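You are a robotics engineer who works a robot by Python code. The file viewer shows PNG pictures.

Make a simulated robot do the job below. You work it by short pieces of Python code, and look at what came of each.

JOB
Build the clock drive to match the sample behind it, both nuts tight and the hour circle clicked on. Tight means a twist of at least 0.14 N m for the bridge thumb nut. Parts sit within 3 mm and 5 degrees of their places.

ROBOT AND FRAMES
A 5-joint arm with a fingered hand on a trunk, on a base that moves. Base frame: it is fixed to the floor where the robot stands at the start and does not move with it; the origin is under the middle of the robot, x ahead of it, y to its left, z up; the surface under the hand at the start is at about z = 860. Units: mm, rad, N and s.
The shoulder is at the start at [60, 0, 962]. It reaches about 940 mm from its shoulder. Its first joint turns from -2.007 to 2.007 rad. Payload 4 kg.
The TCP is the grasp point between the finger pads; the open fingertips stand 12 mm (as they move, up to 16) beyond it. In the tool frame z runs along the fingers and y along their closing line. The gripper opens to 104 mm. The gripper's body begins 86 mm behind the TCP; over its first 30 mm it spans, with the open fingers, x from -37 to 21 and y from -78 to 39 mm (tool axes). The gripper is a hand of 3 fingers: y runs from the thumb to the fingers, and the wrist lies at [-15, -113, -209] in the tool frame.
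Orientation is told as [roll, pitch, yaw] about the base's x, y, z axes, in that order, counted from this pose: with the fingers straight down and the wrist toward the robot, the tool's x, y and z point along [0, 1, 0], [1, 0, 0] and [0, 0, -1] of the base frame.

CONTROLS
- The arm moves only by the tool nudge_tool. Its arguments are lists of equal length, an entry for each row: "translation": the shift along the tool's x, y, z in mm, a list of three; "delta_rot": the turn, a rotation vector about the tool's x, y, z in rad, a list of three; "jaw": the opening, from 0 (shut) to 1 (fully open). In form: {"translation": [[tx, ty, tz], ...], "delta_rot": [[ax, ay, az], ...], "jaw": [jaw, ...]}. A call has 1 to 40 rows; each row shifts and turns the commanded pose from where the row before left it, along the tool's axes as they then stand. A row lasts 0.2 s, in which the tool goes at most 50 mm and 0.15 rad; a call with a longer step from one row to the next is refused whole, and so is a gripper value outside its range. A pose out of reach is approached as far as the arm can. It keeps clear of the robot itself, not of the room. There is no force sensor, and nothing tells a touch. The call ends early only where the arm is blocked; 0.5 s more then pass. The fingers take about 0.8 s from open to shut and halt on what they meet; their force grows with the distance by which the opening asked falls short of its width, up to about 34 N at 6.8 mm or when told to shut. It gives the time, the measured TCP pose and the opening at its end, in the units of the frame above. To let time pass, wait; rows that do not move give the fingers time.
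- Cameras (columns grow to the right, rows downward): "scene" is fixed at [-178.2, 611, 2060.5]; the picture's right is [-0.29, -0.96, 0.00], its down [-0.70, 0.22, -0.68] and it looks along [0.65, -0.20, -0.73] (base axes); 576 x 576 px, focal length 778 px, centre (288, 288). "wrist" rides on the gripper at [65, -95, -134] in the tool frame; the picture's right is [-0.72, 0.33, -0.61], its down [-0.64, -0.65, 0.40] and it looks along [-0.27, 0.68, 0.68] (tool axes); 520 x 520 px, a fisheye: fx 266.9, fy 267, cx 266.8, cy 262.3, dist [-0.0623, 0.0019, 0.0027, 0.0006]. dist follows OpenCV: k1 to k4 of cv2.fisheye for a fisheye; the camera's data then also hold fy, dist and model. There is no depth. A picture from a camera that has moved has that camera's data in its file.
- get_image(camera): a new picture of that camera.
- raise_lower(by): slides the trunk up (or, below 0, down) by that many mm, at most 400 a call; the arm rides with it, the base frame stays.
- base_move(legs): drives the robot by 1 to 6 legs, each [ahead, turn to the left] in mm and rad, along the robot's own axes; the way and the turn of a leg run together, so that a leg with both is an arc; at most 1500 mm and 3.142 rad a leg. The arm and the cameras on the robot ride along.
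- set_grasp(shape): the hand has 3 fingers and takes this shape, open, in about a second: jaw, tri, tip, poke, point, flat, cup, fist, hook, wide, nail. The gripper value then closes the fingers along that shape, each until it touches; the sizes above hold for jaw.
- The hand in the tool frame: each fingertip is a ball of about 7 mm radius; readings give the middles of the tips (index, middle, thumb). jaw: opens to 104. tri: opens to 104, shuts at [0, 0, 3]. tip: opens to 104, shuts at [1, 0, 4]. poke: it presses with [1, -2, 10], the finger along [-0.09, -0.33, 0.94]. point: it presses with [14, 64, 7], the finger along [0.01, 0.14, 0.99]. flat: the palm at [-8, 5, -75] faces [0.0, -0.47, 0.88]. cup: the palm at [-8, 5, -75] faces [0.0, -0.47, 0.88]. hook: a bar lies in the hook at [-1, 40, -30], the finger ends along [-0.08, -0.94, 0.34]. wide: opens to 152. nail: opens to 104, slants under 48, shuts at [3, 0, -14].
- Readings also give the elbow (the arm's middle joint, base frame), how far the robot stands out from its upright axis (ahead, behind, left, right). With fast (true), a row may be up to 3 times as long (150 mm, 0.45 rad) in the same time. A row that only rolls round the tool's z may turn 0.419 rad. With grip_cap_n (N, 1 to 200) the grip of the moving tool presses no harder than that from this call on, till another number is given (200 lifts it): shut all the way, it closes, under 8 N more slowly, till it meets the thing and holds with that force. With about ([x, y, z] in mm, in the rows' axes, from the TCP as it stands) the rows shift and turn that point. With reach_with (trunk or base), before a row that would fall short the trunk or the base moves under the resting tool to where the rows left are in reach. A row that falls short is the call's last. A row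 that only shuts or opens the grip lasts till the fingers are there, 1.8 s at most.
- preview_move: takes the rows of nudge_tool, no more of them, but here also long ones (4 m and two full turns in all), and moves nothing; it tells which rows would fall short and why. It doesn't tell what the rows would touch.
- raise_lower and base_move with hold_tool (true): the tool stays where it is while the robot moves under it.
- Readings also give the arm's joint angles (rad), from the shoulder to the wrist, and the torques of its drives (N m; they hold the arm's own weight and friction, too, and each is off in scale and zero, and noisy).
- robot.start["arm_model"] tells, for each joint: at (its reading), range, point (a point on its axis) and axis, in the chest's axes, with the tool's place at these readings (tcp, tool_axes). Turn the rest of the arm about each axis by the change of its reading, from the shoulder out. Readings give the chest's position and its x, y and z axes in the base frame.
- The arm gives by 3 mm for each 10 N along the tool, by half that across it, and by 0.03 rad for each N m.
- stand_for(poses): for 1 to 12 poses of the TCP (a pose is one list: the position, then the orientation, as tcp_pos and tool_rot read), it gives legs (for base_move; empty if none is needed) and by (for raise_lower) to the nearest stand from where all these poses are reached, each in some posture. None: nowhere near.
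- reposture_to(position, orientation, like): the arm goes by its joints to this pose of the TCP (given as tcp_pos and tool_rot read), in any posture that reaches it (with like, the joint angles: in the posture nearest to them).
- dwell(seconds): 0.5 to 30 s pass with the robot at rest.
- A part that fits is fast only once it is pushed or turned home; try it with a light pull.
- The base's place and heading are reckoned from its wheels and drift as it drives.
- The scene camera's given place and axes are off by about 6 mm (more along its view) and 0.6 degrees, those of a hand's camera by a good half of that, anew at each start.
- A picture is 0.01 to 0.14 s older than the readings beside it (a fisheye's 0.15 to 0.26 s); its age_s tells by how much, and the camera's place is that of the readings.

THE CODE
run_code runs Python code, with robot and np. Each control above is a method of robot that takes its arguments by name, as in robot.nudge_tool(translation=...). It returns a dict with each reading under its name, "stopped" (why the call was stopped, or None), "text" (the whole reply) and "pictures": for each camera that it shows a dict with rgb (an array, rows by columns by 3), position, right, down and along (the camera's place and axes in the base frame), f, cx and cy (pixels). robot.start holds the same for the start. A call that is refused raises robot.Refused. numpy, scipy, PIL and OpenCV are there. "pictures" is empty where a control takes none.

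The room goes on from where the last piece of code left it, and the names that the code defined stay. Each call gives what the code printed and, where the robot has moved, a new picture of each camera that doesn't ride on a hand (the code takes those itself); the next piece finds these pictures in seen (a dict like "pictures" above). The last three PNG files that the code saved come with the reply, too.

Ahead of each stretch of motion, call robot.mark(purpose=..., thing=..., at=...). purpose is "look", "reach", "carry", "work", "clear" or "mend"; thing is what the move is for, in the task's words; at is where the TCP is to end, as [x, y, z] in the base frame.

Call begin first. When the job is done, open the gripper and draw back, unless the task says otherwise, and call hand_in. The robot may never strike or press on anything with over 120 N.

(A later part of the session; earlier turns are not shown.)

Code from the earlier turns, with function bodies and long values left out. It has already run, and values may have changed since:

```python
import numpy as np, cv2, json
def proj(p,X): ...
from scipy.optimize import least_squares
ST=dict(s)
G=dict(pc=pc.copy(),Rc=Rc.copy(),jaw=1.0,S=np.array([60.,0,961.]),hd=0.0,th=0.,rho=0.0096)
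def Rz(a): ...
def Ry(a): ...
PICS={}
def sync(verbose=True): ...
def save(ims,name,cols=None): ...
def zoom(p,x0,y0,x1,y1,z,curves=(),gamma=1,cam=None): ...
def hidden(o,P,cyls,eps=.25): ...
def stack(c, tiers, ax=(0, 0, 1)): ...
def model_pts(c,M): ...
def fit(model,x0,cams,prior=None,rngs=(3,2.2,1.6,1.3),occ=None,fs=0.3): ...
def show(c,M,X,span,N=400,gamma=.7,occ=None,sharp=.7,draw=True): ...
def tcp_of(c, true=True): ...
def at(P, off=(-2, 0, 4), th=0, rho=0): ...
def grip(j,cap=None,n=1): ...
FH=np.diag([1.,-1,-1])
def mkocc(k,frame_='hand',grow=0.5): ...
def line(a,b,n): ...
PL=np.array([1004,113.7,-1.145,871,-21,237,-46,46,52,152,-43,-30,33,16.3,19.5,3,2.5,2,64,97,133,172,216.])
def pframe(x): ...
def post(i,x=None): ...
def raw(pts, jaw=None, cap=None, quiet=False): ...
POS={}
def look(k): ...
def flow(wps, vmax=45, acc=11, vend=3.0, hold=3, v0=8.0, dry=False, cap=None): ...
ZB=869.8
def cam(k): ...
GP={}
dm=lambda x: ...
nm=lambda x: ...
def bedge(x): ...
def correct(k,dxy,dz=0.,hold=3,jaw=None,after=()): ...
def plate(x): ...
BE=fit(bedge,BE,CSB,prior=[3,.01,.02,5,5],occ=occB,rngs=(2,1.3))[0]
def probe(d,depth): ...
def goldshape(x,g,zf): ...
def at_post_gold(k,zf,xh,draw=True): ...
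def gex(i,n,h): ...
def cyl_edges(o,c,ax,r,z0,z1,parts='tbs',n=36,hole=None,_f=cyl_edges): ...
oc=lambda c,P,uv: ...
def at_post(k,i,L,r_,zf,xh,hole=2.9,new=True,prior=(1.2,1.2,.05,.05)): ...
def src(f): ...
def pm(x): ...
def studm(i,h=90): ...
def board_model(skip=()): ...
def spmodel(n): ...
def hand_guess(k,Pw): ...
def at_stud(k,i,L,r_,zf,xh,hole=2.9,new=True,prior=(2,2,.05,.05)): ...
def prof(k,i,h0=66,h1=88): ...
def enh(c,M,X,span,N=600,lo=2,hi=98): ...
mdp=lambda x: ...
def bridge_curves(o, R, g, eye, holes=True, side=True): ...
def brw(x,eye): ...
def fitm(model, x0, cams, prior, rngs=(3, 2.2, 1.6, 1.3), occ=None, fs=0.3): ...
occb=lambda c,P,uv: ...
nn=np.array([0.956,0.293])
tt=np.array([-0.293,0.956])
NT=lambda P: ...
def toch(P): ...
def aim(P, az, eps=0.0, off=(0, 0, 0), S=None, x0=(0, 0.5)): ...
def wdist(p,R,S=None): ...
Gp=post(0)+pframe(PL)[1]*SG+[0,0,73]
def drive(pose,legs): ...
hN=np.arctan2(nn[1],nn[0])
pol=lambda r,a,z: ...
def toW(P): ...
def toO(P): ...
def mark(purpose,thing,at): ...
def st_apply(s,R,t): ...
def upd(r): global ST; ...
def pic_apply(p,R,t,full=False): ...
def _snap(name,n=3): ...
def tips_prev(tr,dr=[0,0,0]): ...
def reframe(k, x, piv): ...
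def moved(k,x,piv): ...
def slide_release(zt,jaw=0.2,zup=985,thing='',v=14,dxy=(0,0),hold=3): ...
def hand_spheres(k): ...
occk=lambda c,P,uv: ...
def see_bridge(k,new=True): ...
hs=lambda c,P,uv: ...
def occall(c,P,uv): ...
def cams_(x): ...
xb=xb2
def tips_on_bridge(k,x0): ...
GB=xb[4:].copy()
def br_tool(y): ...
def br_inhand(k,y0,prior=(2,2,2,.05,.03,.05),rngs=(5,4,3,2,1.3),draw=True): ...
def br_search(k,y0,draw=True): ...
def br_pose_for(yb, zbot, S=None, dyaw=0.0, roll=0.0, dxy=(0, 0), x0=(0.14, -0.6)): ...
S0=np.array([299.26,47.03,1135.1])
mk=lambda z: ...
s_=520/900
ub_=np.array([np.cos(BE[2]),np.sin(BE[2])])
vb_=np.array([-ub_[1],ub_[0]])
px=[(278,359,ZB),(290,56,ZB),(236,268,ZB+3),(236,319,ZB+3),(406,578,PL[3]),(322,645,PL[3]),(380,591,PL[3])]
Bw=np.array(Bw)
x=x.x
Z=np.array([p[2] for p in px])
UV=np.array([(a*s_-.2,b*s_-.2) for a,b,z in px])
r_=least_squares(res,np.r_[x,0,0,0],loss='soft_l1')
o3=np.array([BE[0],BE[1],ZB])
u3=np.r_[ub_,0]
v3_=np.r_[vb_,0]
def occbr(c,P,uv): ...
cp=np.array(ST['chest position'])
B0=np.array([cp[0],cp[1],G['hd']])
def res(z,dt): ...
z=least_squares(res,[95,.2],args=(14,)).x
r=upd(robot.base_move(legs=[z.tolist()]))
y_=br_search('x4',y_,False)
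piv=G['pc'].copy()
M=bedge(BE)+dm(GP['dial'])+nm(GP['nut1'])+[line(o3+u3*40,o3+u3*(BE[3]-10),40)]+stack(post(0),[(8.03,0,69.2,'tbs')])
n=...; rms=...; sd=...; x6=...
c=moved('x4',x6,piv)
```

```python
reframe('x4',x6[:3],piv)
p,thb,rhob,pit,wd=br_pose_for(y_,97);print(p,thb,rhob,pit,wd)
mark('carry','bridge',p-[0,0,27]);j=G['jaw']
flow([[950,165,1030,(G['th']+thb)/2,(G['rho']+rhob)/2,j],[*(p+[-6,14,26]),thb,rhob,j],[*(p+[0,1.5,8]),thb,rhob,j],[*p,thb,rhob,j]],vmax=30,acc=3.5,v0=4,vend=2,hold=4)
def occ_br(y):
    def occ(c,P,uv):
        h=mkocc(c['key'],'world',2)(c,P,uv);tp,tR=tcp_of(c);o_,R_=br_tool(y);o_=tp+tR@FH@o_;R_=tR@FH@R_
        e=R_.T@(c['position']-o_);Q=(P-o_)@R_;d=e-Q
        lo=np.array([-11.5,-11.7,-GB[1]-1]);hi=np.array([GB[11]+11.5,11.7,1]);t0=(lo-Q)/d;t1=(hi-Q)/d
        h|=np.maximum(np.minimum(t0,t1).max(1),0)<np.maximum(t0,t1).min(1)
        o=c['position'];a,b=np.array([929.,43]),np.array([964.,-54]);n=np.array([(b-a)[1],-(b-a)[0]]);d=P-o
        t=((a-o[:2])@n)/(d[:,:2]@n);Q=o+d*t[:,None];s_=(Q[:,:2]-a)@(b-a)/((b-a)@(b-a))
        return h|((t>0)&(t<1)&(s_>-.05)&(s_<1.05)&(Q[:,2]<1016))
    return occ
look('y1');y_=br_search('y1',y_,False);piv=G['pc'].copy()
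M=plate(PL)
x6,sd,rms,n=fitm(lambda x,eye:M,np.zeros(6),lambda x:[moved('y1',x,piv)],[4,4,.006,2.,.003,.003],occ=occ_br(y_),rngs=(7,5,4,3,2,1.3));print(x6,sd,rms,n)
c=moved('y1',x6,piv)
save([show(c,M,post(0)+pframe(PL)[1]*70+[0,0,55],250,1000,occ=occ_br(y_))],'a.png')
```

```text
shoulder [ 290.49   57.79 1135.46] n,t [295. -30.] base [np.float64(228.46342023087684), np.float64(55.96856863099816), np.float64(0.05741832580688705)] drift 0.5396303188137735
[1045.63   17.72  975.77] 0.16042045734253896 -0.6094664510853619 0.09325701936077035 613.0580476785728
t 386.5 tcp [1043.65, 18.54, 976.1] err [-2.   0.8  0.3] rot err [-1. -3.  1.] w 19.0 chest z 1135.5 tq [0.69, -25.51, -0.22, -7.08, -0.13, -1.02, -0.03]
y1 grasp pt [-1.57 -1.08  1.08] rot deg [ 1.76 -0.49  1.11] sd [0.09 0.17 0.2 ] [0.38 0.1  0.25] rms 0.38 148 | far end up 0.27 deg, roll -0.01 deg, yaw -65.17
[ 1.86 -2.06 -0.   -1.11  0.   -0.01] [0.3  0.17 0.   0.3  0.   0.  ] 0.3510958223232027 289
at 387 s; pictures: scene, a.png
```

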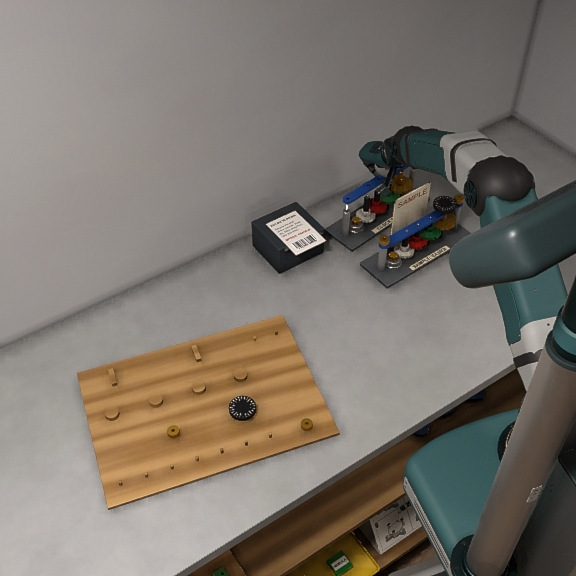

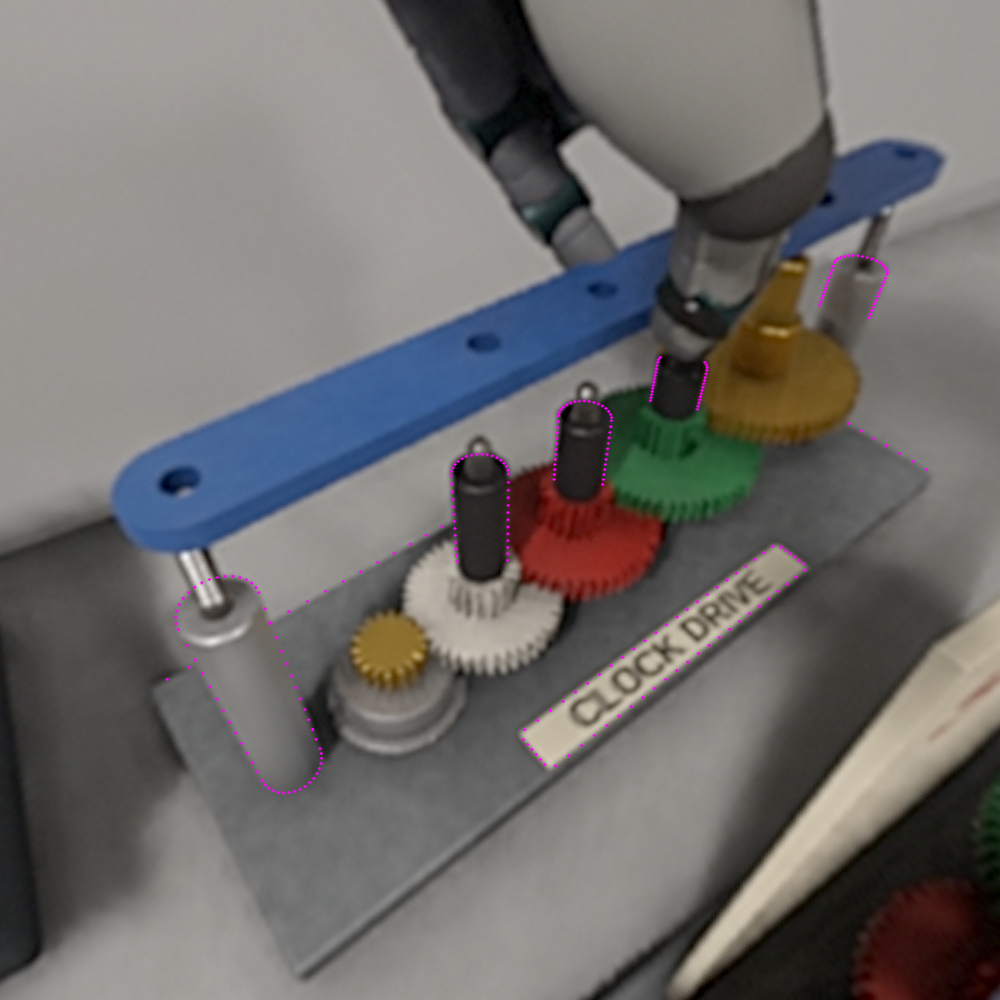

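```python
k_=215.9/214.8
GB=xb[4:].copy()*k_;GB[7:12]=(GB[7:12]+PL[18:23])/2;GB[4:6]=3.15;print(GB)
def plateM():
    M=plate(PL)
    M=M+stack(post(4),[(6.1,68,86,'s')])+stack(post(0),[(2.9,71,90,'s')])+stack(post(5),[(2.9,71,90,'s')])
    for i in (1,2,3): M+=stack(post(i),[(2.8,69,75.5,'s')])
    return M
def br_over(k,y0,x0=np.zeros(6),new=True,search=False):
    if new: look(k);print(ST['fingertips'][0],ST['fingertips'][2])
    y=br_search(k,y0,False) if search else br_inhand(k,y0,prior=(3,3,3,.06,.06,.06),draw=False)
    piv=PICS[k]['pc'].copy();M=plateM()
    x,sd,rms,n=fitm(lambda x,eye:M,x0,lambda x:[moved(k,x,piv)],[3,3,.005,2.,.004,.004],occ=occ_br(y),rngs=(4,3,2,1.5,1.3))
    c=moved(k,x,piv);tp,tR=tcp_of(c);print('plate fit',x,'rms %.2f'%rms,n,'true-cmd',tp-piv)
    o,R=br_tool(y);o=tp+tR@FH@o;R=tR@FH@R;o0,u,v=pframe(PL);E=[]
    for i,s in enumerate([0,*GB[7:12]]):
        d=o+R@[s,0,-GB[1]]-post(i);E.append([d@u,d@v,d[2]])
    E=np.array(E);print('along',E[:,0],'\nacross',E[:,1],'\nunderside',E[:,2],'roll deg %.1f'%np.degrees(R[2,1]))
    B=bridge_curves(o,R,GB,c['position'])
    save([show(c,M+B,post(0)+[0,0,80]+u*25,105,700),show(c,M+B,post(4)+[0,0,80]+u*5,90,700)],'a.png')
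    return y,x,E
y_,x6,E=br_over('y1',y_,x6,new=False)
```

```text
[ 20.93   6.6   -0.34  -0.26   3.15   3.15   5.78  63.9   96.89 132.81 171.71 215.9 ]
y1 grasp pt [-1.38 -1.79  0.35] rot deg [ 1.46 -0.37  0.82] sd [0.1  0.18 0.24] [0.39 0.09 0.25] rms 0.35 147 | far end up 0.39 deg, roll 0.39 deg, yaw -65.32
plate fit [ 2.14 -2.33 -0.   -0.66  0.   -0.  ] rms 0.38 372 true-cmd [ 1.84 -1.88 -0.26]
along [3.07 3.08 2.9  2.95 3.2  3.06] 
across [1.61 1.57 1.55 1.52 1.5  1.47] 
underside [95.35 95.8  96.03 96.28 96.55 96.85] roll deg 0.7
at 387 s; pictures: a.png
```

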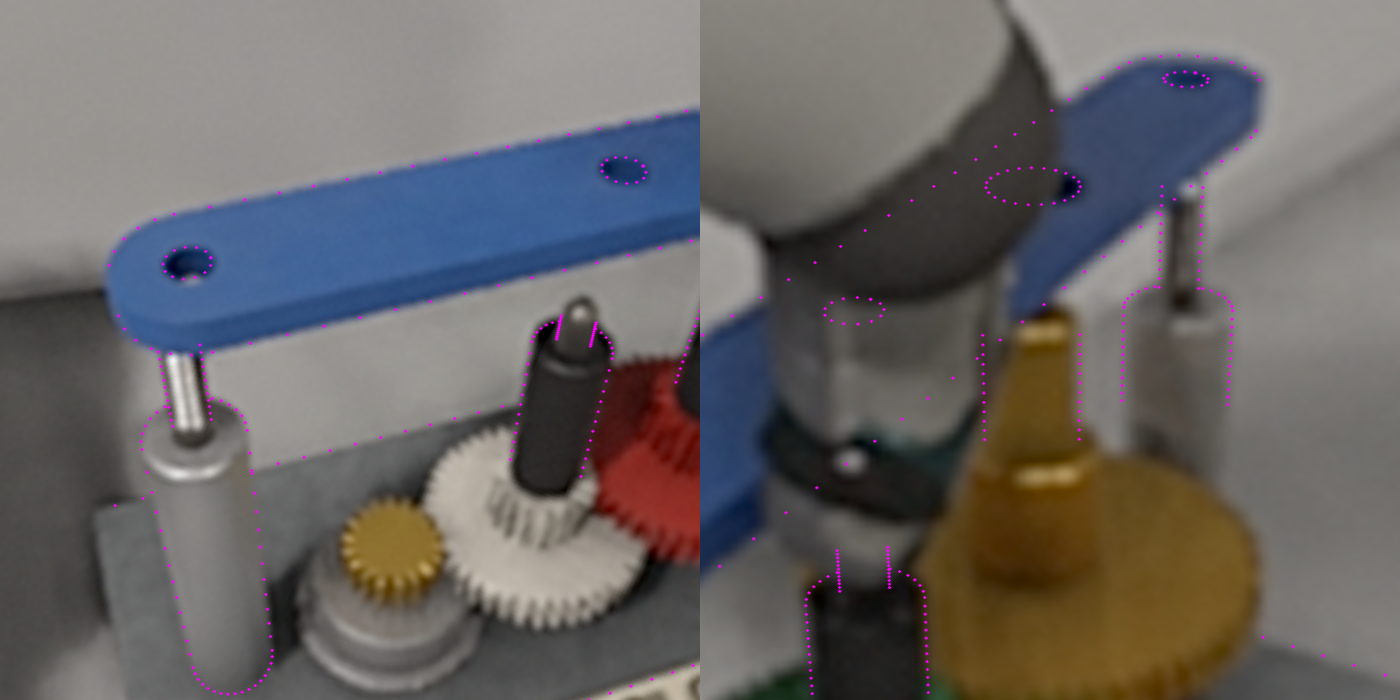

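```python
reframe('y1',x6[:3]*[1,1,0],PICS['y1']['pc'])
o0,uP,vP=pframe(PL)
d=-(E[:,0].mean()*uP+E[:,1].mean()*vP)
correct('y1',d[:2],dz=-4.0,hold=4)
y_,x6,E=br_over('y2',y_,np.r_[0,0,x6[2:]])
```

```text
shoulder [ 292.62   55.46 1135.46] n,t [296. -33.] base [np.float64(230.4017341036632), np.float64(53.63715905741864), np.float64(0.05741832580688705)] drift 0.5396303188137735
correct: tang 1.98 (cmd 1.33) rad -2.78 (cmd -2.13)
t 388.0 tcp [1044.39, 16.7, 971.6] err [-1.3 -0.1 -0.2] rot err [ 0. -2.  3.] w 19.0 chest z 1135.5 tq [0.8, -25.55, -0.21, -7.06, -0.08, -1.03, -0.02]
[0.6, 15.0, 4.4] [0.2, -15.5, 1.5]
y2 grasp pt [-1.43 -1.91  0.15] rot deg [ 1.28 -0.28  0.65] sd [0.09 0.17 0.22] [0.38 0.09 0.24] rms 0.33 145 | far end up 0.47 deg, roll 0.62 deg, yaw -65.31
plate fit [-0.92 -0.45 -0.   -1.13  0.   -0.01] rms 0.38 343 true-cmd [-0.25  0.36 -0.61]
along [1.15 1.16 0.97 1.03 1.28 1.14] 
across [0.65 0.54 0.48 0.42 0.35 0.28] 
underside [90.64 91.21 91.5  91.82 92.17 92.57] roll deg 1.1
at 388 s; pictures: scene, a.png
```

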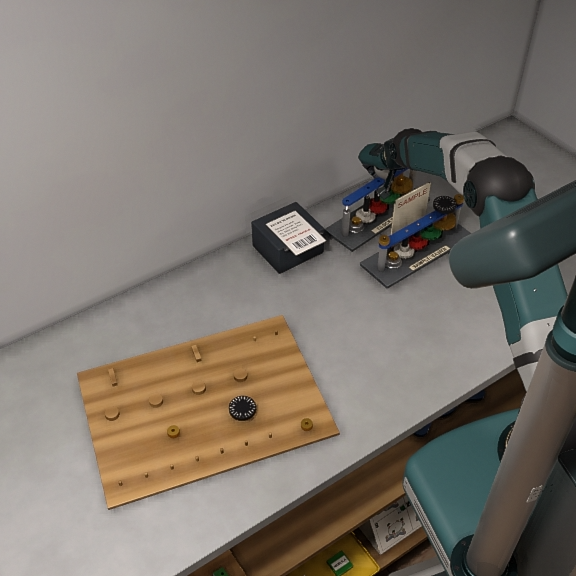

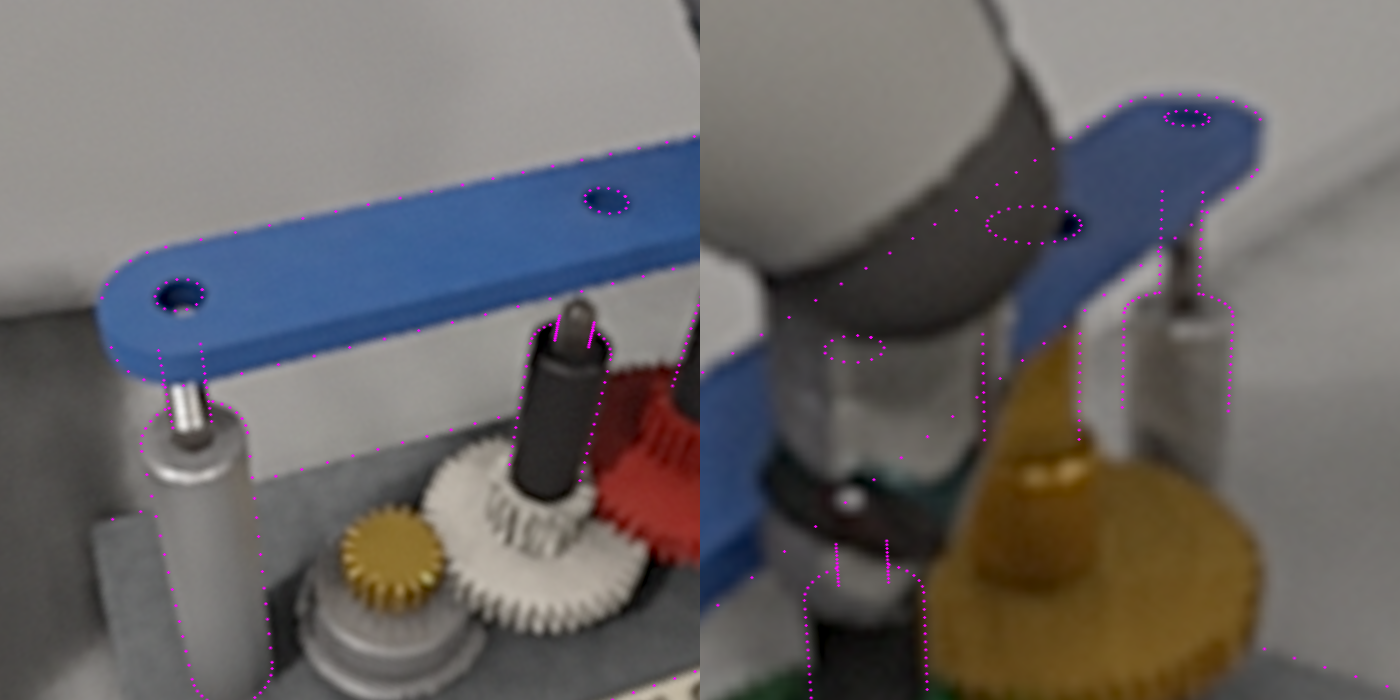

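```python
d=-(0.95*uP+0.4*vP);p0=G['pc'].copy()
raw([p0+d*.7,p0+d+[0,0,-.6],p0+d+[0,0,-1.8],p0+d+[0,0,-3.2]]+[p0+d+[0,0,-3.2]]*4)
y_,x6,E=br_over('y3',y_,x6)
```

```text
t 389.7 tcp [1044.57, 17.9, 968.3] err [-0.4  0.4 -0.3] rot err [ 0. -2.  2.] w 19.0 chest z 1135.5 tq [0.73, -25.79, -0.32, -6.83, -0.1, -1.08, -0.04]
[0.6, 15.0, 4.4] [0.2, -15.5, 1.5]
y3 grasp pt [-1.53 -1.98 -0.02] rot deg [ 0.93 -0.35  0.48] sd [0.08 0.16 0.19] [0.37 0.09 0.22] rms 0.34 147 | far end up 0.40 deg, roll 1.00 deg, yaw -65.26
plate fit [-0.48  0.02 -0.   -1.35  0.   -0.01] rms 0.38 304 true-cmd [-0.4   0.17 -0.36]
along [0.47 0.48 0.3  0.35 0.6  0.46] 
across [ 0.15  0.05 -0.01 -0.06 -0.13 -0.2 ] 
underside [87.57 88.15 88.46 88.78 89.14 89.54] roll deg 1.6
at 390 s; pictures: scene, a.png
```

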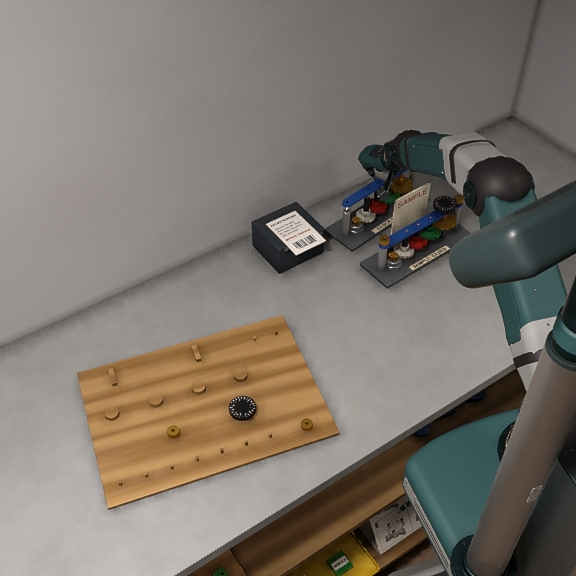

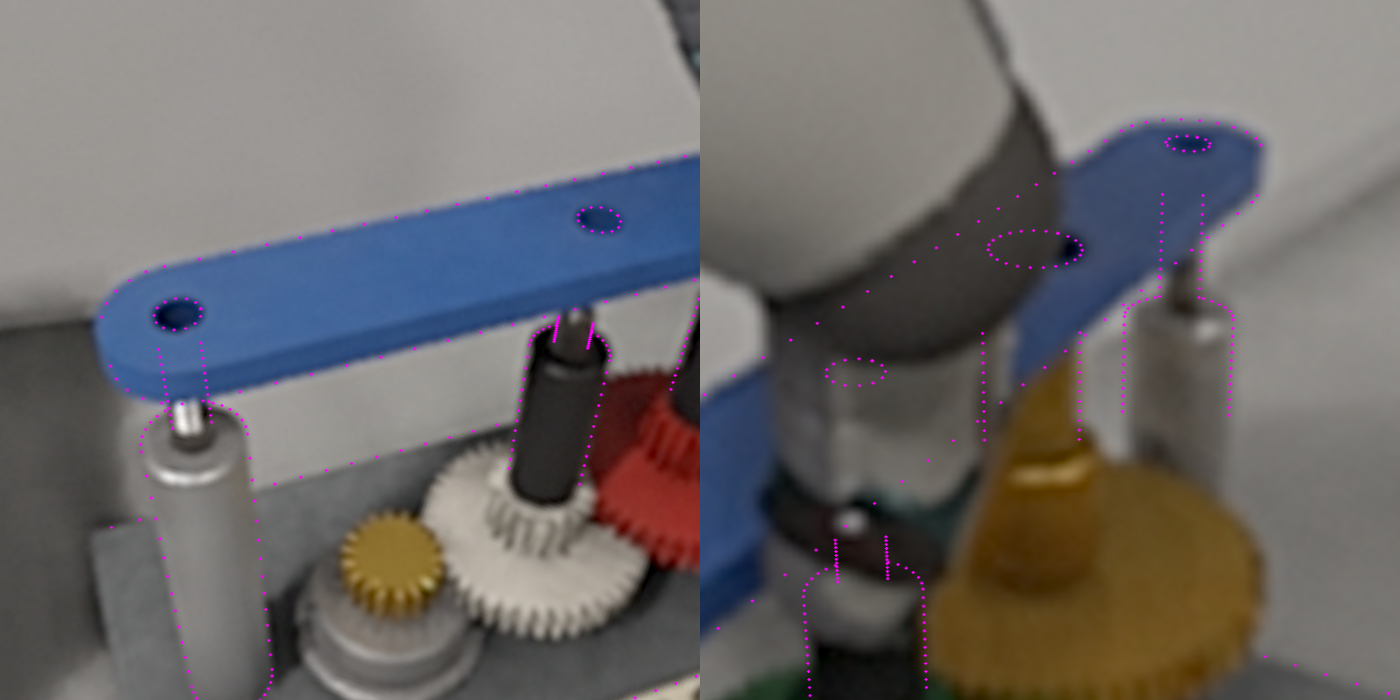

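```python
probe((-0.3*uP)[:2],7.5);raw([G['pc']],quiet=True)
y_,x6,E=br_over('y4',y_,x6)
```

```text
t 391.4 tcp [1043.87, 18.5, 961.2] err [-1.   0.7  0.1] rot err [ 0. -2.  1.] w 19.0 chest z 1135.5 tq [0.88, -25.79, -0.33, -6.98, -0.12, -1.01, -0.03]
[0.6, 15.0, 4.4] [0.2, -15.5, 1.5]
y4 grasp pt [-1.19 -1.44  0.82] rot deg [1.53 0.12 0.94] sd [0.11 0.21 0.25] [0.48 0.1  0.28] rms 0.43 154 | far end up 0.88 deg, roll 0.27 deg, yaw -65.08
plate fit [-1.42  0.2  -0.   -1.76  0.   -0.01] rms 0.32 195 true-cmd [-0.98  0.42 -0.78]
along [-0.89 -0.89 -1.07 -1.02 -0.78 -0.92] 
across [-1.29 -1.18 -1.12 -1.05 -0.99 -0.91] 
underside [79.37 80.48 81.04 81.66 82.33 83.1 ] roll deg 0.9
at 392 s; pictures: scene, a.png
```

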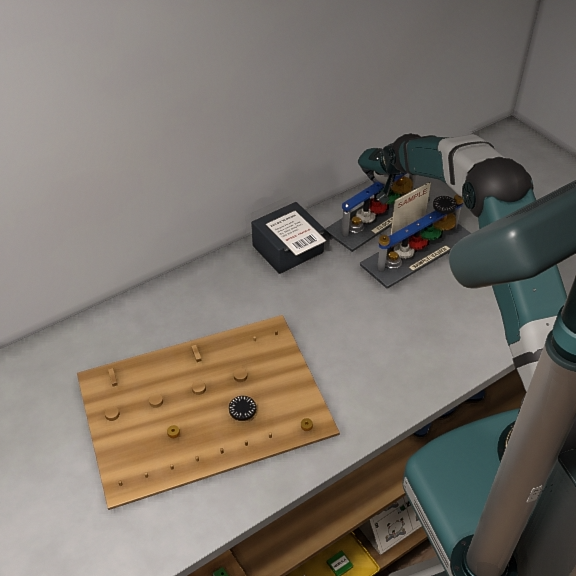

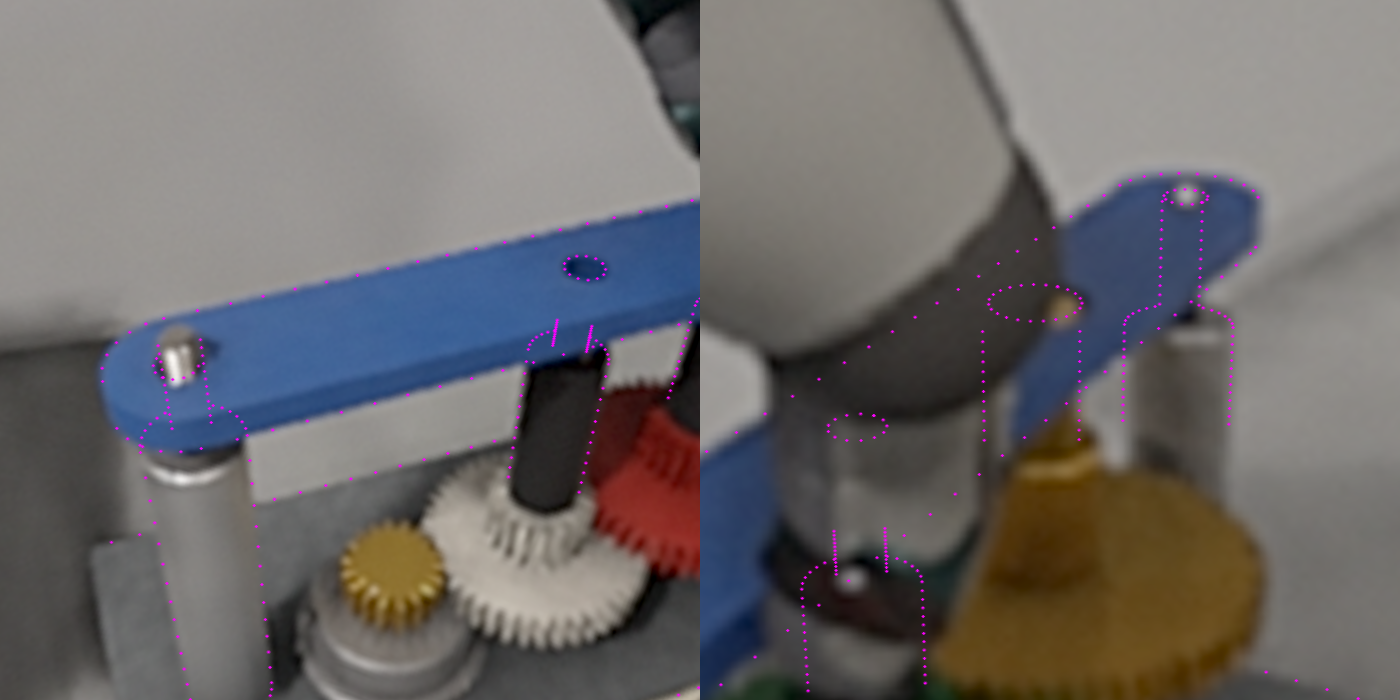

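```python
probe((0.35*uP+0.35*vP)[:2],8);raw([G['pc']],quiet=True)
y_,x6,E=br_over('y5',y_,x6)
```

```text
t 393.4 tcp [1043.98, 17.5, 952.8] err [-1.3 -0.1 -0.3] rot err [ 0. -2.  2.] w 19.0 chest z 1135.5 tq [0.83, -25.68, -0.33, -7.1, -0.09, -1.06, -0.04]
[0.6, 15.0, 4.4] [0.2, -15.5, 1.5]
y5 grasp pt [-1.12 -1.31  0.83] rot deg [ 1.42 -0.43  0.87] sd [0.09 0.16 0.18] [0.43 0.1  0.25] rms 0.40 142 | far end up 0.34 deg, roll 0.40 deg, yaw -65.09
plate fit [-1.22 -0.58  0.   -1.41  0.   -0.01] rms 0.31 182 true-cmd [-0.61  0.11 -0.62]
along [-0.25 -0.25 -0.43 -0.37 -0.13 -0.26] 
across [-0.95 -0.78 -0.69 -0.59 -0.48 -0.36] 
underside [72.6  73.04 73.27 73.52 73.8  74.1 ] roll deg 1.1
at 394 s; pictures: scene, a.png
```

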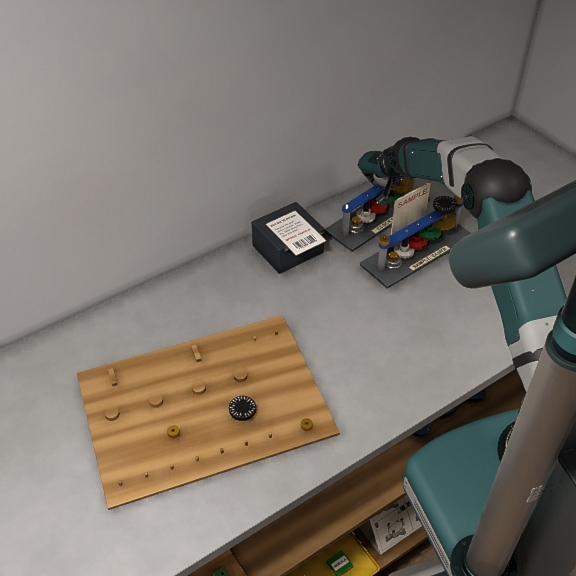

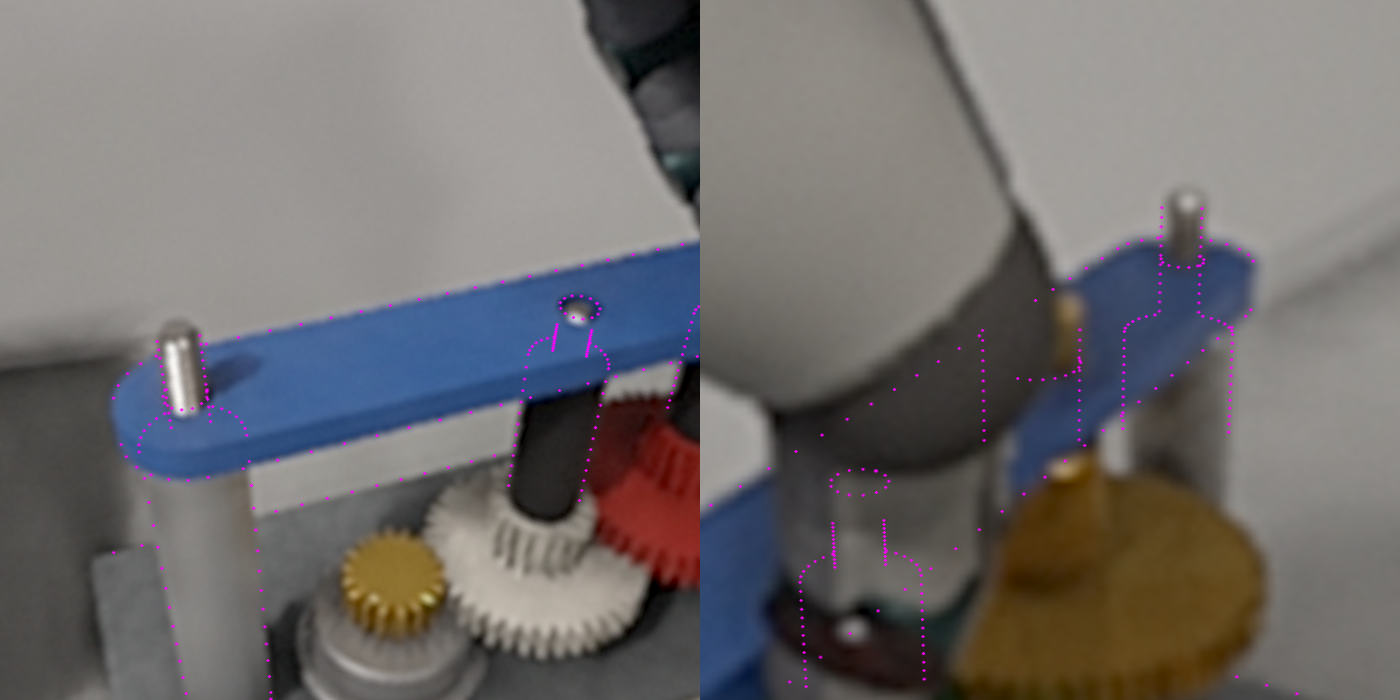

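```python
probe((0.2*vP)[:2],5.6)
y_,x6,E=br_over('y6',y_,x6)
```

```text
t 395.4 tcp [1044.97, 18.51, 949.2] err [-0.5  0.8  1.7] rot err [-1. -4.  2.] w 19.0 chest z 1135.4 tq [0.71, -22.9, -0.31, -5.31, -0.1, -0.6, 0.0]
[0.6, 15.0, 4.4] [-1.2, -16.4, 1.8]
y6 grasp pt [-1.18 -2.32  0.78] rot deg [ 1.89 -0.57  0.42] sd [0.13 0.26 0.27] [0.52 0.13 0.33] rms 0.48 139 | far end up 0.17 deg, roll 0.15 deg, yaw -65.68
plate fit [-0.95 -0.24  0.   -0.45  0.   -0.01] rms 0.35 192 true-cmd [-0.73  0.58  1.27]
along [-0.67 -0.67 -0.85 -0.79 -0.55 -0.69] 
across [ 1.42  0.94  0.69  0.42  0.13 -0.2 ] 
underside [69.24 69.51 69.64 69.79 69.95 70.14] roll deg 0.9
at 395 s; pictures: scene, a.png
```

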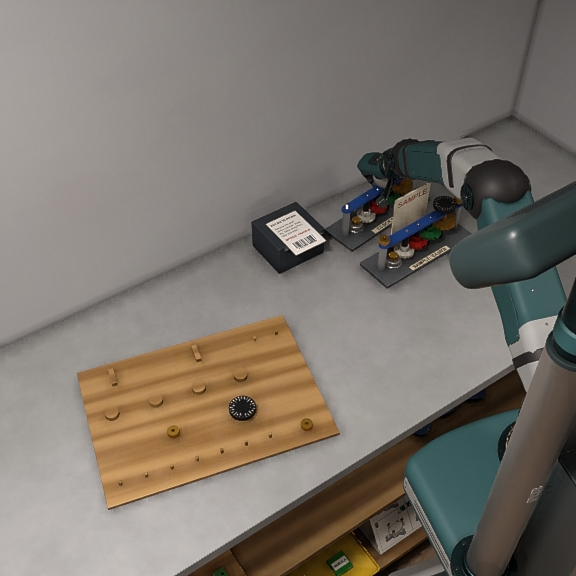

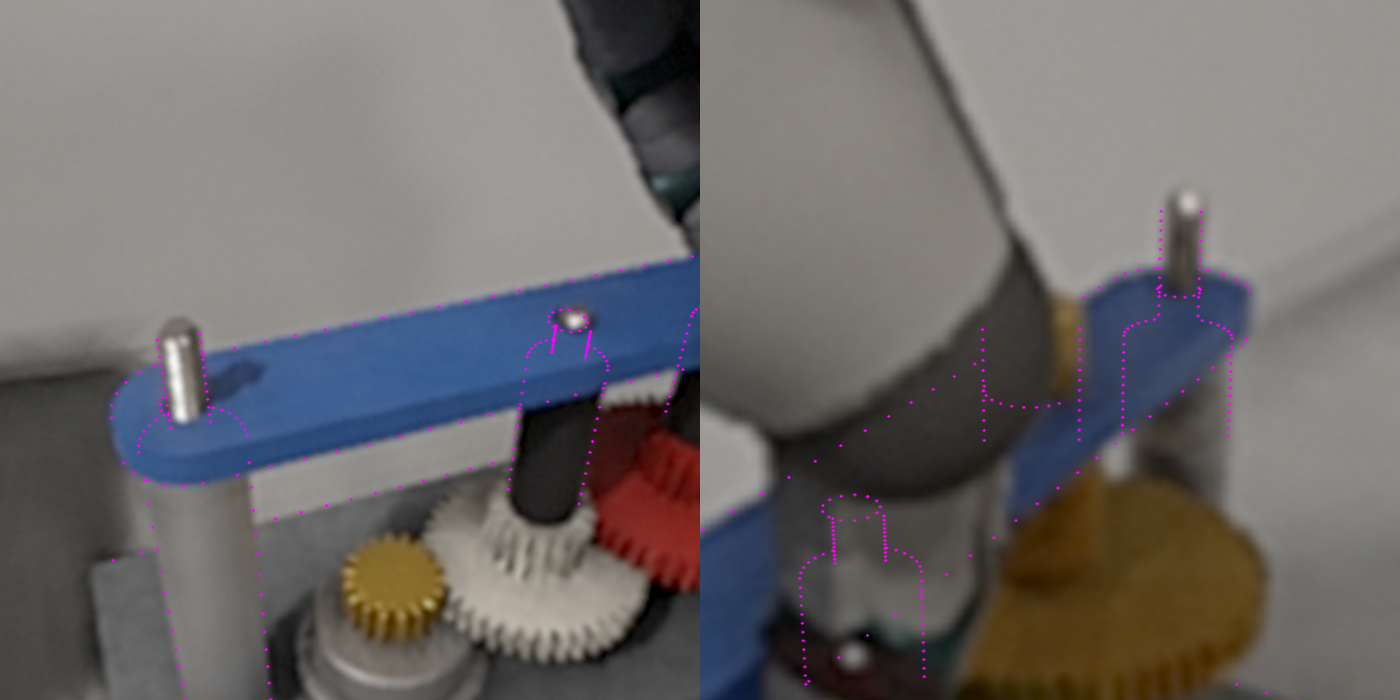

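```python
p0=G['pc'].copy()
mark('clear','bridge',p0+[0,0,55])
grip(0.36)
flow([[*(p0+[0,0,22]),G['th'],G['rho'],.36],[*(p0+[-12,22,58]),G['th']*.85,G['rho']*.85,.36]],vmax=30,vend=6)
look('y7');piv=G['pc'].copy()
def br_on(z0,z1,eye):
    R=Rz(PL[2])@Ry(-(z1-z0)/215.9);return bridge_curves(post(0)+[0,0,z0],R,GB,eye)
def occ_seat(c,P,uv,top=76.5):
    Q=(P-post(0))@Rz(PL[2]);e=(c['position']-post(0))@Rz(PL[2]);d=e-Q
    lo=np.array([-10,-10,top-6.2]);hi=np.array([226,10,top-.7]);t0=(lo-Q)/d;t1=(hi-Q)/d
    h=np.maximum(np.minimum(t0,t1).max(1),0.005)<np.maximum(t0,t1).min(1)
    o=c['position'];a,b=np.array([929.,43]),np.array([964.,-54]);n=np.array([(b-a)[1],-(b-a)[0]]);d=P-o
    t=((a-o[:2])@n)/(d[:,:2]@n);Q=o+d*t[:,None];s_=(Q[:,:2]-a)@(b-a)/((b-a)@(b-a))
    return h|((t>0)&(t<1)&(s_>-.05)&(s_<1.05)&(Q[:,2]<1016))|mkocc(c['key'],'world',2)(c,P,uv)
M=plateM()
x,sd,rms,n=fitm(lambda x,eye:M+br_on(x[6],x[7],eye),np.r_[x6,76.3,76.3],lambda x:[moved('y7',x[:6],piv)],[3,3,.005,2.,.004,.004,3,3],occ=occ_seat,rngs=(4,3,2,1.5,1.3));print(x,sd,rms,n)
c=moved('y7',x[:6],piv)
save([show(c,M+br_on(x[6],x[7],c['position']),post(0)+uP*80+[0,0,55],250,1000,occ=occ_seat)],'a.png')
```

```text
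grip t 396.7 w 38.2 [[0.8, 24.9, 3.6], [-9.5, -3.5, -47.6], [0.2, -26.2, 3.6]]
t 398.4 tcp [1031.56, 40.38, 1004.7] err [-1.9  0.7 -0.8] rot err [ 1. -1.  0.] w 38.6 chest z 1135.4 tq [0.94, -24.54, -0.33, -6.43, -0.1, -0.96, -0.06]
[ 0.54  0.92 -0.   -0.51  0.    0.   78.27 76.34] [0.89 0.46 0.   1.02 0.   0.   0.73 0.39] 0.4757661543940372 311
at 398 s; pictures: scene, a.png
```

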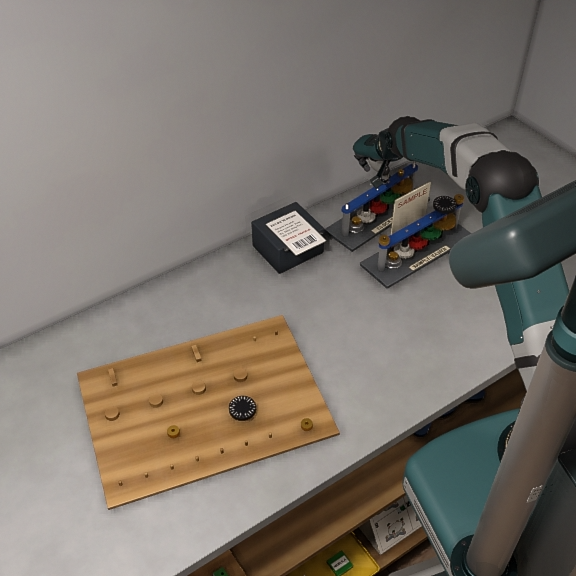

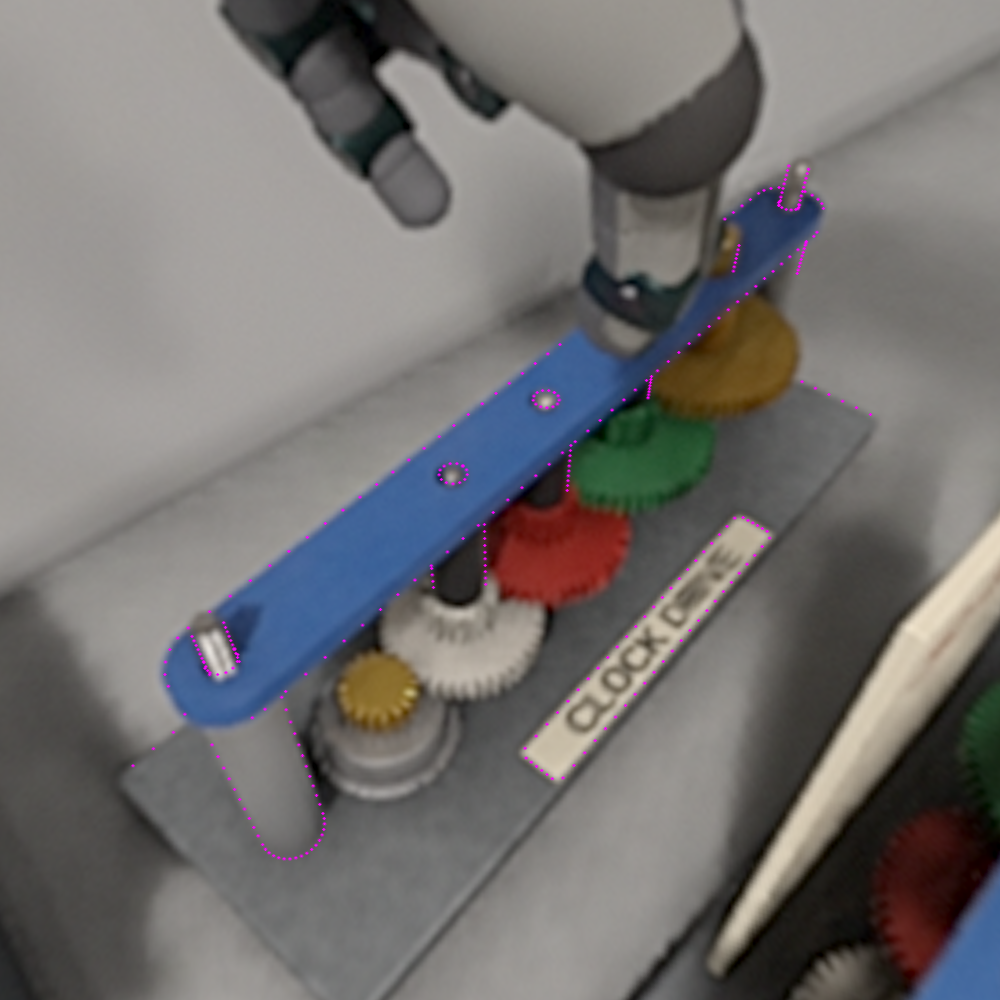

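```python
res_=[]
for k,x0 in (('y7',x[:6]),('y6',x6)):
    piv=PICS[k]['pc'];xx=np.r_[x0,77,77,0,0]
    def md(x,eye):
        R=Rz(PL[2])@Ry(-(x[7]-x[6])/215.9);return M+stack(post(0),[(2.9,80,90,'ts')])+bridge_curves(post(0)+[0,0,x[6]]+uP*x[8]+vP*x[9],R,GB,eye)
    xx,sd,rms,n=fitm(md,xx,lambda x:[moved(k,x[:6],piv)],[3,3,.005,2.,.004,.004,3,3,.25,.25],occ=occ_seat,rngs=(3,2,1.5,1.3,1.2));print(k,xx,sd[6:],rms,n);res_.append(xx)
c=moved('y7',res_[0][:6],PICS['y7']['pc'])
ims=[show(c,md(res_[0],c['position']),post(0)+[0,0,80],45,500),show(c,md(res_[0],c['position']),post(1)+uP*16+[0,0,77],60,500,draw=False)]
cs=cam('x3');ims.append(show(cs,[],[895,45,950],90,500,draw=False))
save(ims,'a.png')
```

```text
y7 [ 0.61  2.25 -0.01 -1.41 -0.01  0.   78.25 77.12 -1.18 -0.3 ] [0.5  0.44 0.24 0.28] 0.40426988628432525 355
y6 [-0.85 -0.24  0.   -0.14  0.   -0.01 77.19 76.77 -0.72 -0.05] [0.2  0.22 0.12 0.19] 0.4037208281852865 380
at 398 s; pictures: a.png
```

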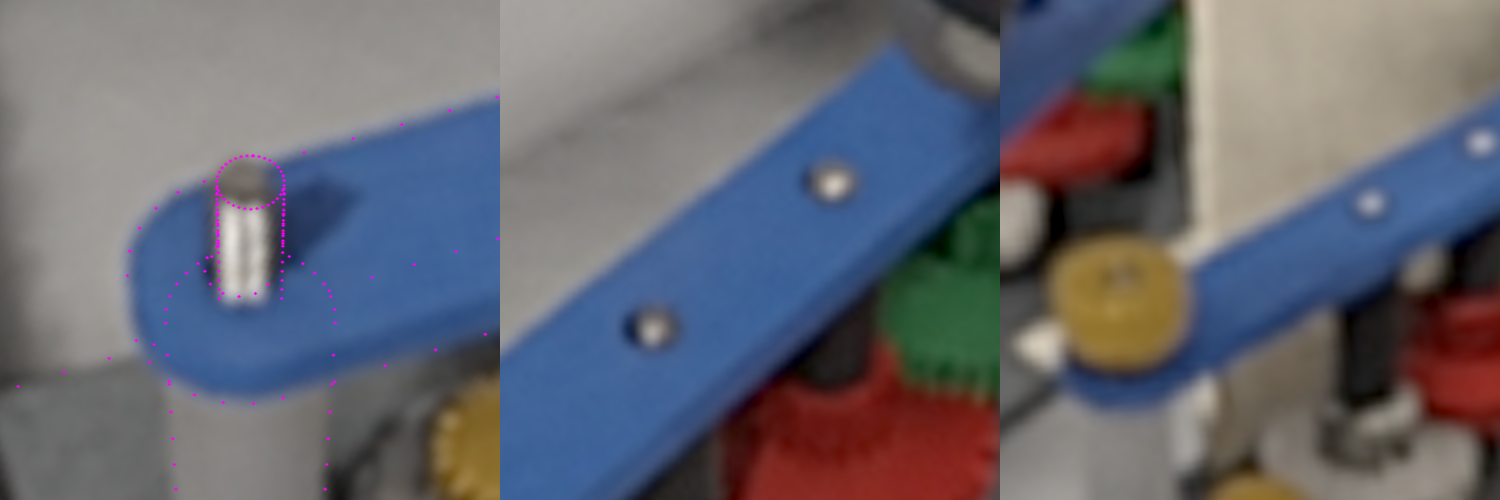

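```python
P=POS['nut2'];zt=ZB+12.3
tgt=at([*P,zt+16],(-1.5,1.5,0),0,0);p0=G['pc']
mark('reach','thumb nut for the near stud',[*P,zt])
flow([[935,140,1012,0.07,-0.3,.5],[700,295,975,0,0,.8],[*(tgt+[6,-2,22]),0,0,.95],[*tgt,0,0,1.0]],hold=0)
r=upd(robot.set_grasp(shape='jaw'));G['jaw']=1.0;print(ST['fingertips'])
def nutm(x,z0=None): 
    z0=ZB if z0 is None else z0
    return stack([x[0],x[1],0],[(10.6,z0,z0+13.3,'tbs',2.9)])
def see_nut(k,n,x0=None):
    look(k);c=cam(k);occ=mkocc(k,'world',1)
    # the board's edges give the height, the nut the place
    M=bedge(BE)+[line(o3+u3*10,o3+u3*(BE[3]-10),50),line(o3+v3_*10,o3+v3_*(BE[4]-10),60)]
    q,sd,rms,kk=fit(lambda x:stack([x[0],x[1],0],[(10.6,ZB+x[2],ZB+x[2]+13.3,'tbs',2.9)]),np.r_[POS[n] if x0 is None else x0,0],[c],occ=occ,prior=[5,5,.6],rngs=(8,6,4,3,2,1.5,1.3));tp,tR=tcp_of(c)
    e=tR.T@(np.r_[q[:2],ZB+q[2]+8.8]-tp);print(n,'now',q,'was',POS[n],sd,'rms %.2f'%rms,kk,'grip point in tool',e,'true-cmd',tp-G['pc'])
    save([show(c,nutm(q,ZB+q[2]),[*q[:2],ZB+10],70,600,occ=occ),show(c,M+nutm(q,ZB+q[2])+dm(GP['dial']),[*q[:2],ZB+10],300,600,occ=occ)],'a.png')
    return q,e,tp,tR
q,e,tp,tR=see_nut('n1','nut2')
```

```text
t 402.5 tcp [545.8, 352.72, 897.2] err [ 0.7  1.1 -0.9] rot err [-2.  3. -3.] w 101.6 chest z 1135.4 tq [0.84, -14.27, -0.26, -2.78, -0.07, -0.86, -0.04]
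[[6.7, 58.3, 2.4], [-10.4, 52.0, 5.0], [-0.7, -60.4, 1.9]]
nut2 now [545.81 349.89   0.33] was [547.24 351.71] [0.48 0.11 0.61] rms 0.35 87 grip point in tool [-1.67 -1.01 18.58] true-cmd [ 0.18  0.15 -0.59]
at 404 s; pictures: scene, a.png
```

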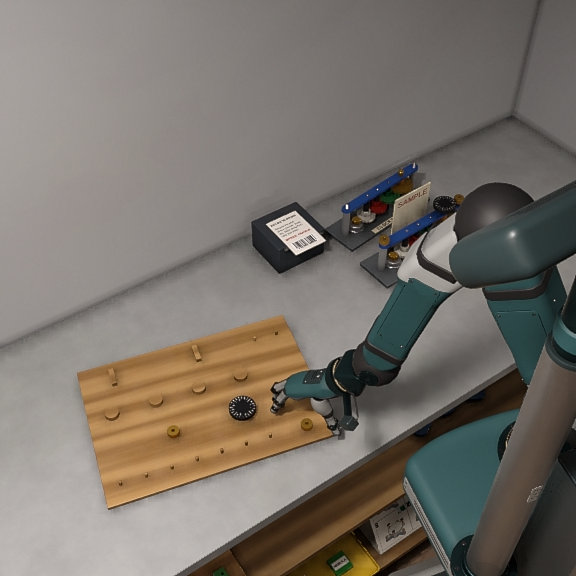

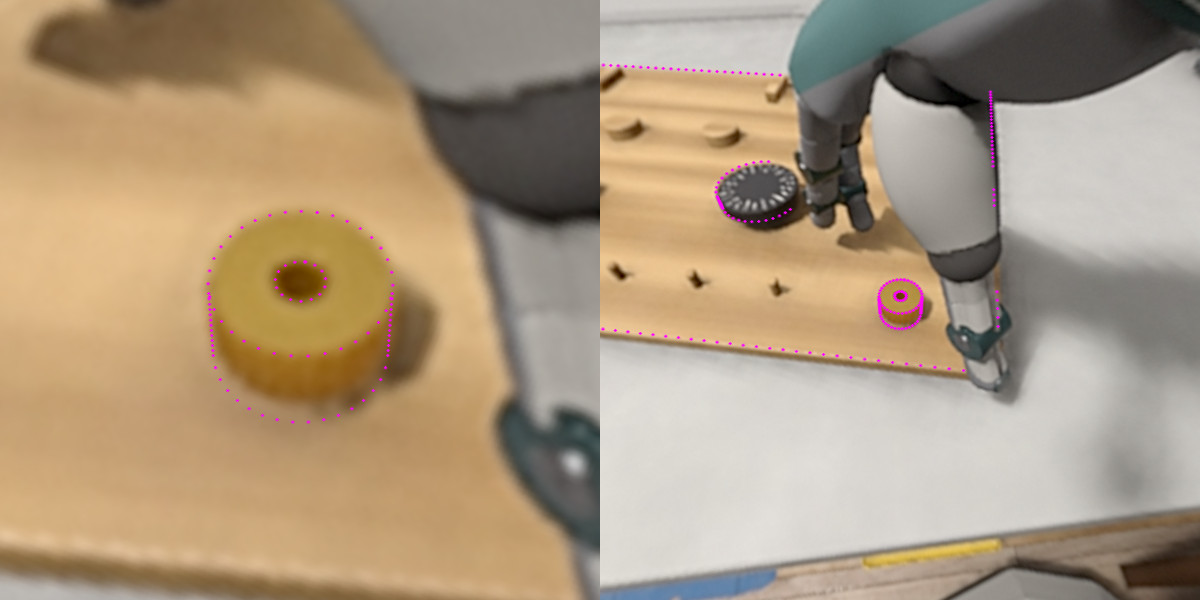

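```python
def nutm(x,z0=None):
    z0=ZB if z0 is None else z0
    return stack([x[0],x[1],0],[(10.5,z0+4.3,z0+13.3,'tbs',2.9)])
def see_nut(k,n,x0=None):
    look(k);c=cam(k);occ=mkocc(k,'world',1)
    q,sd,rms,kk=fit(lambda x:nutm(x,ZB+x[2]),np.r_[POS[n] if x0 is None else x0,0],[c],occ=occ,prior=[5,5,.6],rngs=(8,6,4,3,2,1.5,1.3));tp,tR=tcp_of(c)
    e=tR.T@(np.r_[q[:2],ZB+q[2]+8.8]-tp);print(n,'now',q,'was',POS[n],sd,'rms %.2f'%rms,kk,'grip point in tool',e,'true-cmd',tp-G['pc'])
    save([show(c,nutm(q,ZB+q[2]),[*q[:2],ZB+10],70,600,occ=occ)],'a.png')
    return q,e,tp,tR
d=tR@(e-np.array([-2,1.0,3.6]));p0=G['pc'].copy();print(d)
raw([[*(p0+d*[f1,f1,f2]),0,0,j] for f1,f2,j in ((.4,.1,.82),(.8,.3,.62),(1,.55,.45),(1,.78,.36),(1,.93,.34),(1,1,.34),(1,1,.34),(1,1,.34),(1,1,.34))])
q,e,tp,tR=see_nut('n2','nut2',q[:2])
```

```text
[ -1.64  -1.26 -14.97]
t 405.5 tcp [543.32, 350.4, 881.7] err [-0.2  0.  -1.4] rot err [-3. -2.  3.] w 34.5 chest z 1135.4 tq [0.96, -14.66, -0.46, -2.19, -0.09, -0.82, -0.03]
nut2 now [543.14 349.17   4.2 ] was [547.24 351.71] [0.72 0.21 0.88] rms 0.30 63 grip point in tool [-0.79 -1.33  0.34] true-cmd [-0.03  0.31  0.02]
at 406 s; pictures: scene, a.png
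```

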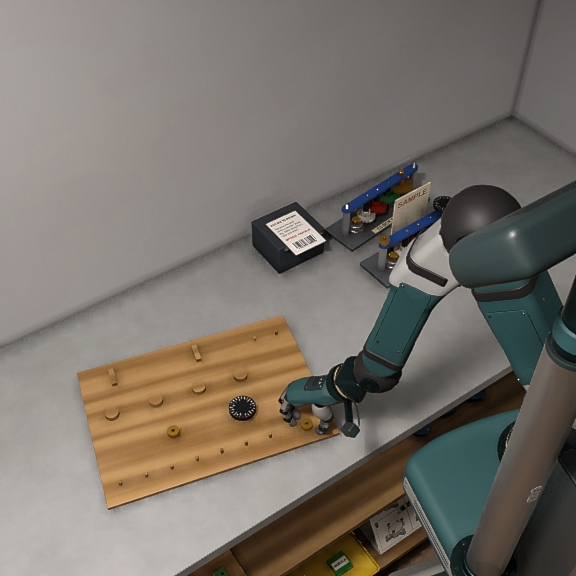

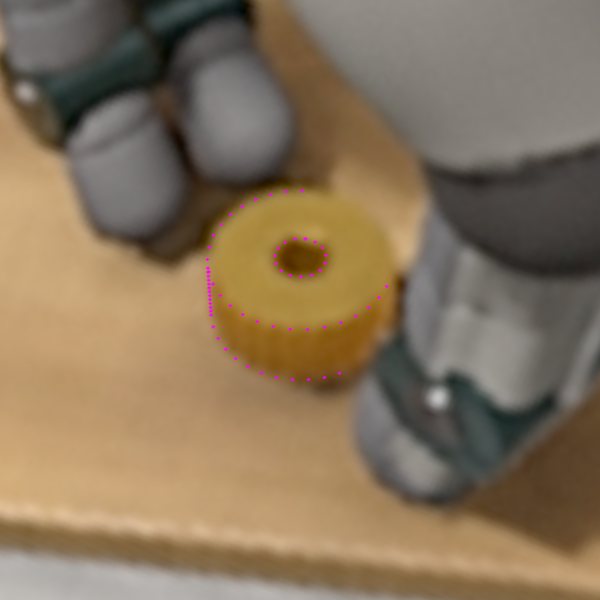

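```python
md=lambda x:stack([x[0],x[1],0],[(x[2],x[3],x[4],'tbs',x[5])])
occn=lambda c,P,uv:mkocc(c['key'],'world',1)(c,P,uv)
xn,sd,rms,kk=fit(md,[546,350,10.6,ZB+4.3,ZB+13.3,2.9],[cam('n1'),cam('n2')],occ=occn,prior=[3,3,1,1.5,.5,1],rngs=(4,3,2,1.5,1.3));print(xn,xn[3:5]-ZB,sd,rms,kk)
x1,sd,rms,kk=fit(md,[*POS['nut1'],10.6,ZB+4.3,ZB+13.3,2.9],[cam(k) for k in ('k1','k2','d1','j1','i1','t2','t4')],occ=occn,prior=[3,3,1,1.5,1.5,1],rngs=(3,2,1.5,1.3));print(x1,x1[3:5]-ZB,sd,rms,kk)
tp,tR=tcp_of(cam('n2'));print(tR.T@(np.r_[xn[:2],(xn[3]+xn[4])/2]-tp))
save([show(cam(k),md(xn),[*xn[:2],ZB+8],45,450,occ=occn) for k in ('n1','n2')]+[show(cam(k),md(x1),[*x1[:2],ZB+8],45,450,occ=occn) for k in ('k1','t4')],'a.png')
```

```text
[541.55 349.01  10.24 880.   888.95   2.83] [10.2  19.15] [0.74 0.15 0.07 0.99 0.91 0.07] 0.3190836725913197 160
[602.97 582.2   10.52 874.52 883.58   2.99] [ 4.72 13.78] [0.07 0.04 0.03 0.17 0.09 0.05] 0.3498307359267518 550
[ 0.27 -2.52 -1.33]
at 406 s; pictures: a.png
```

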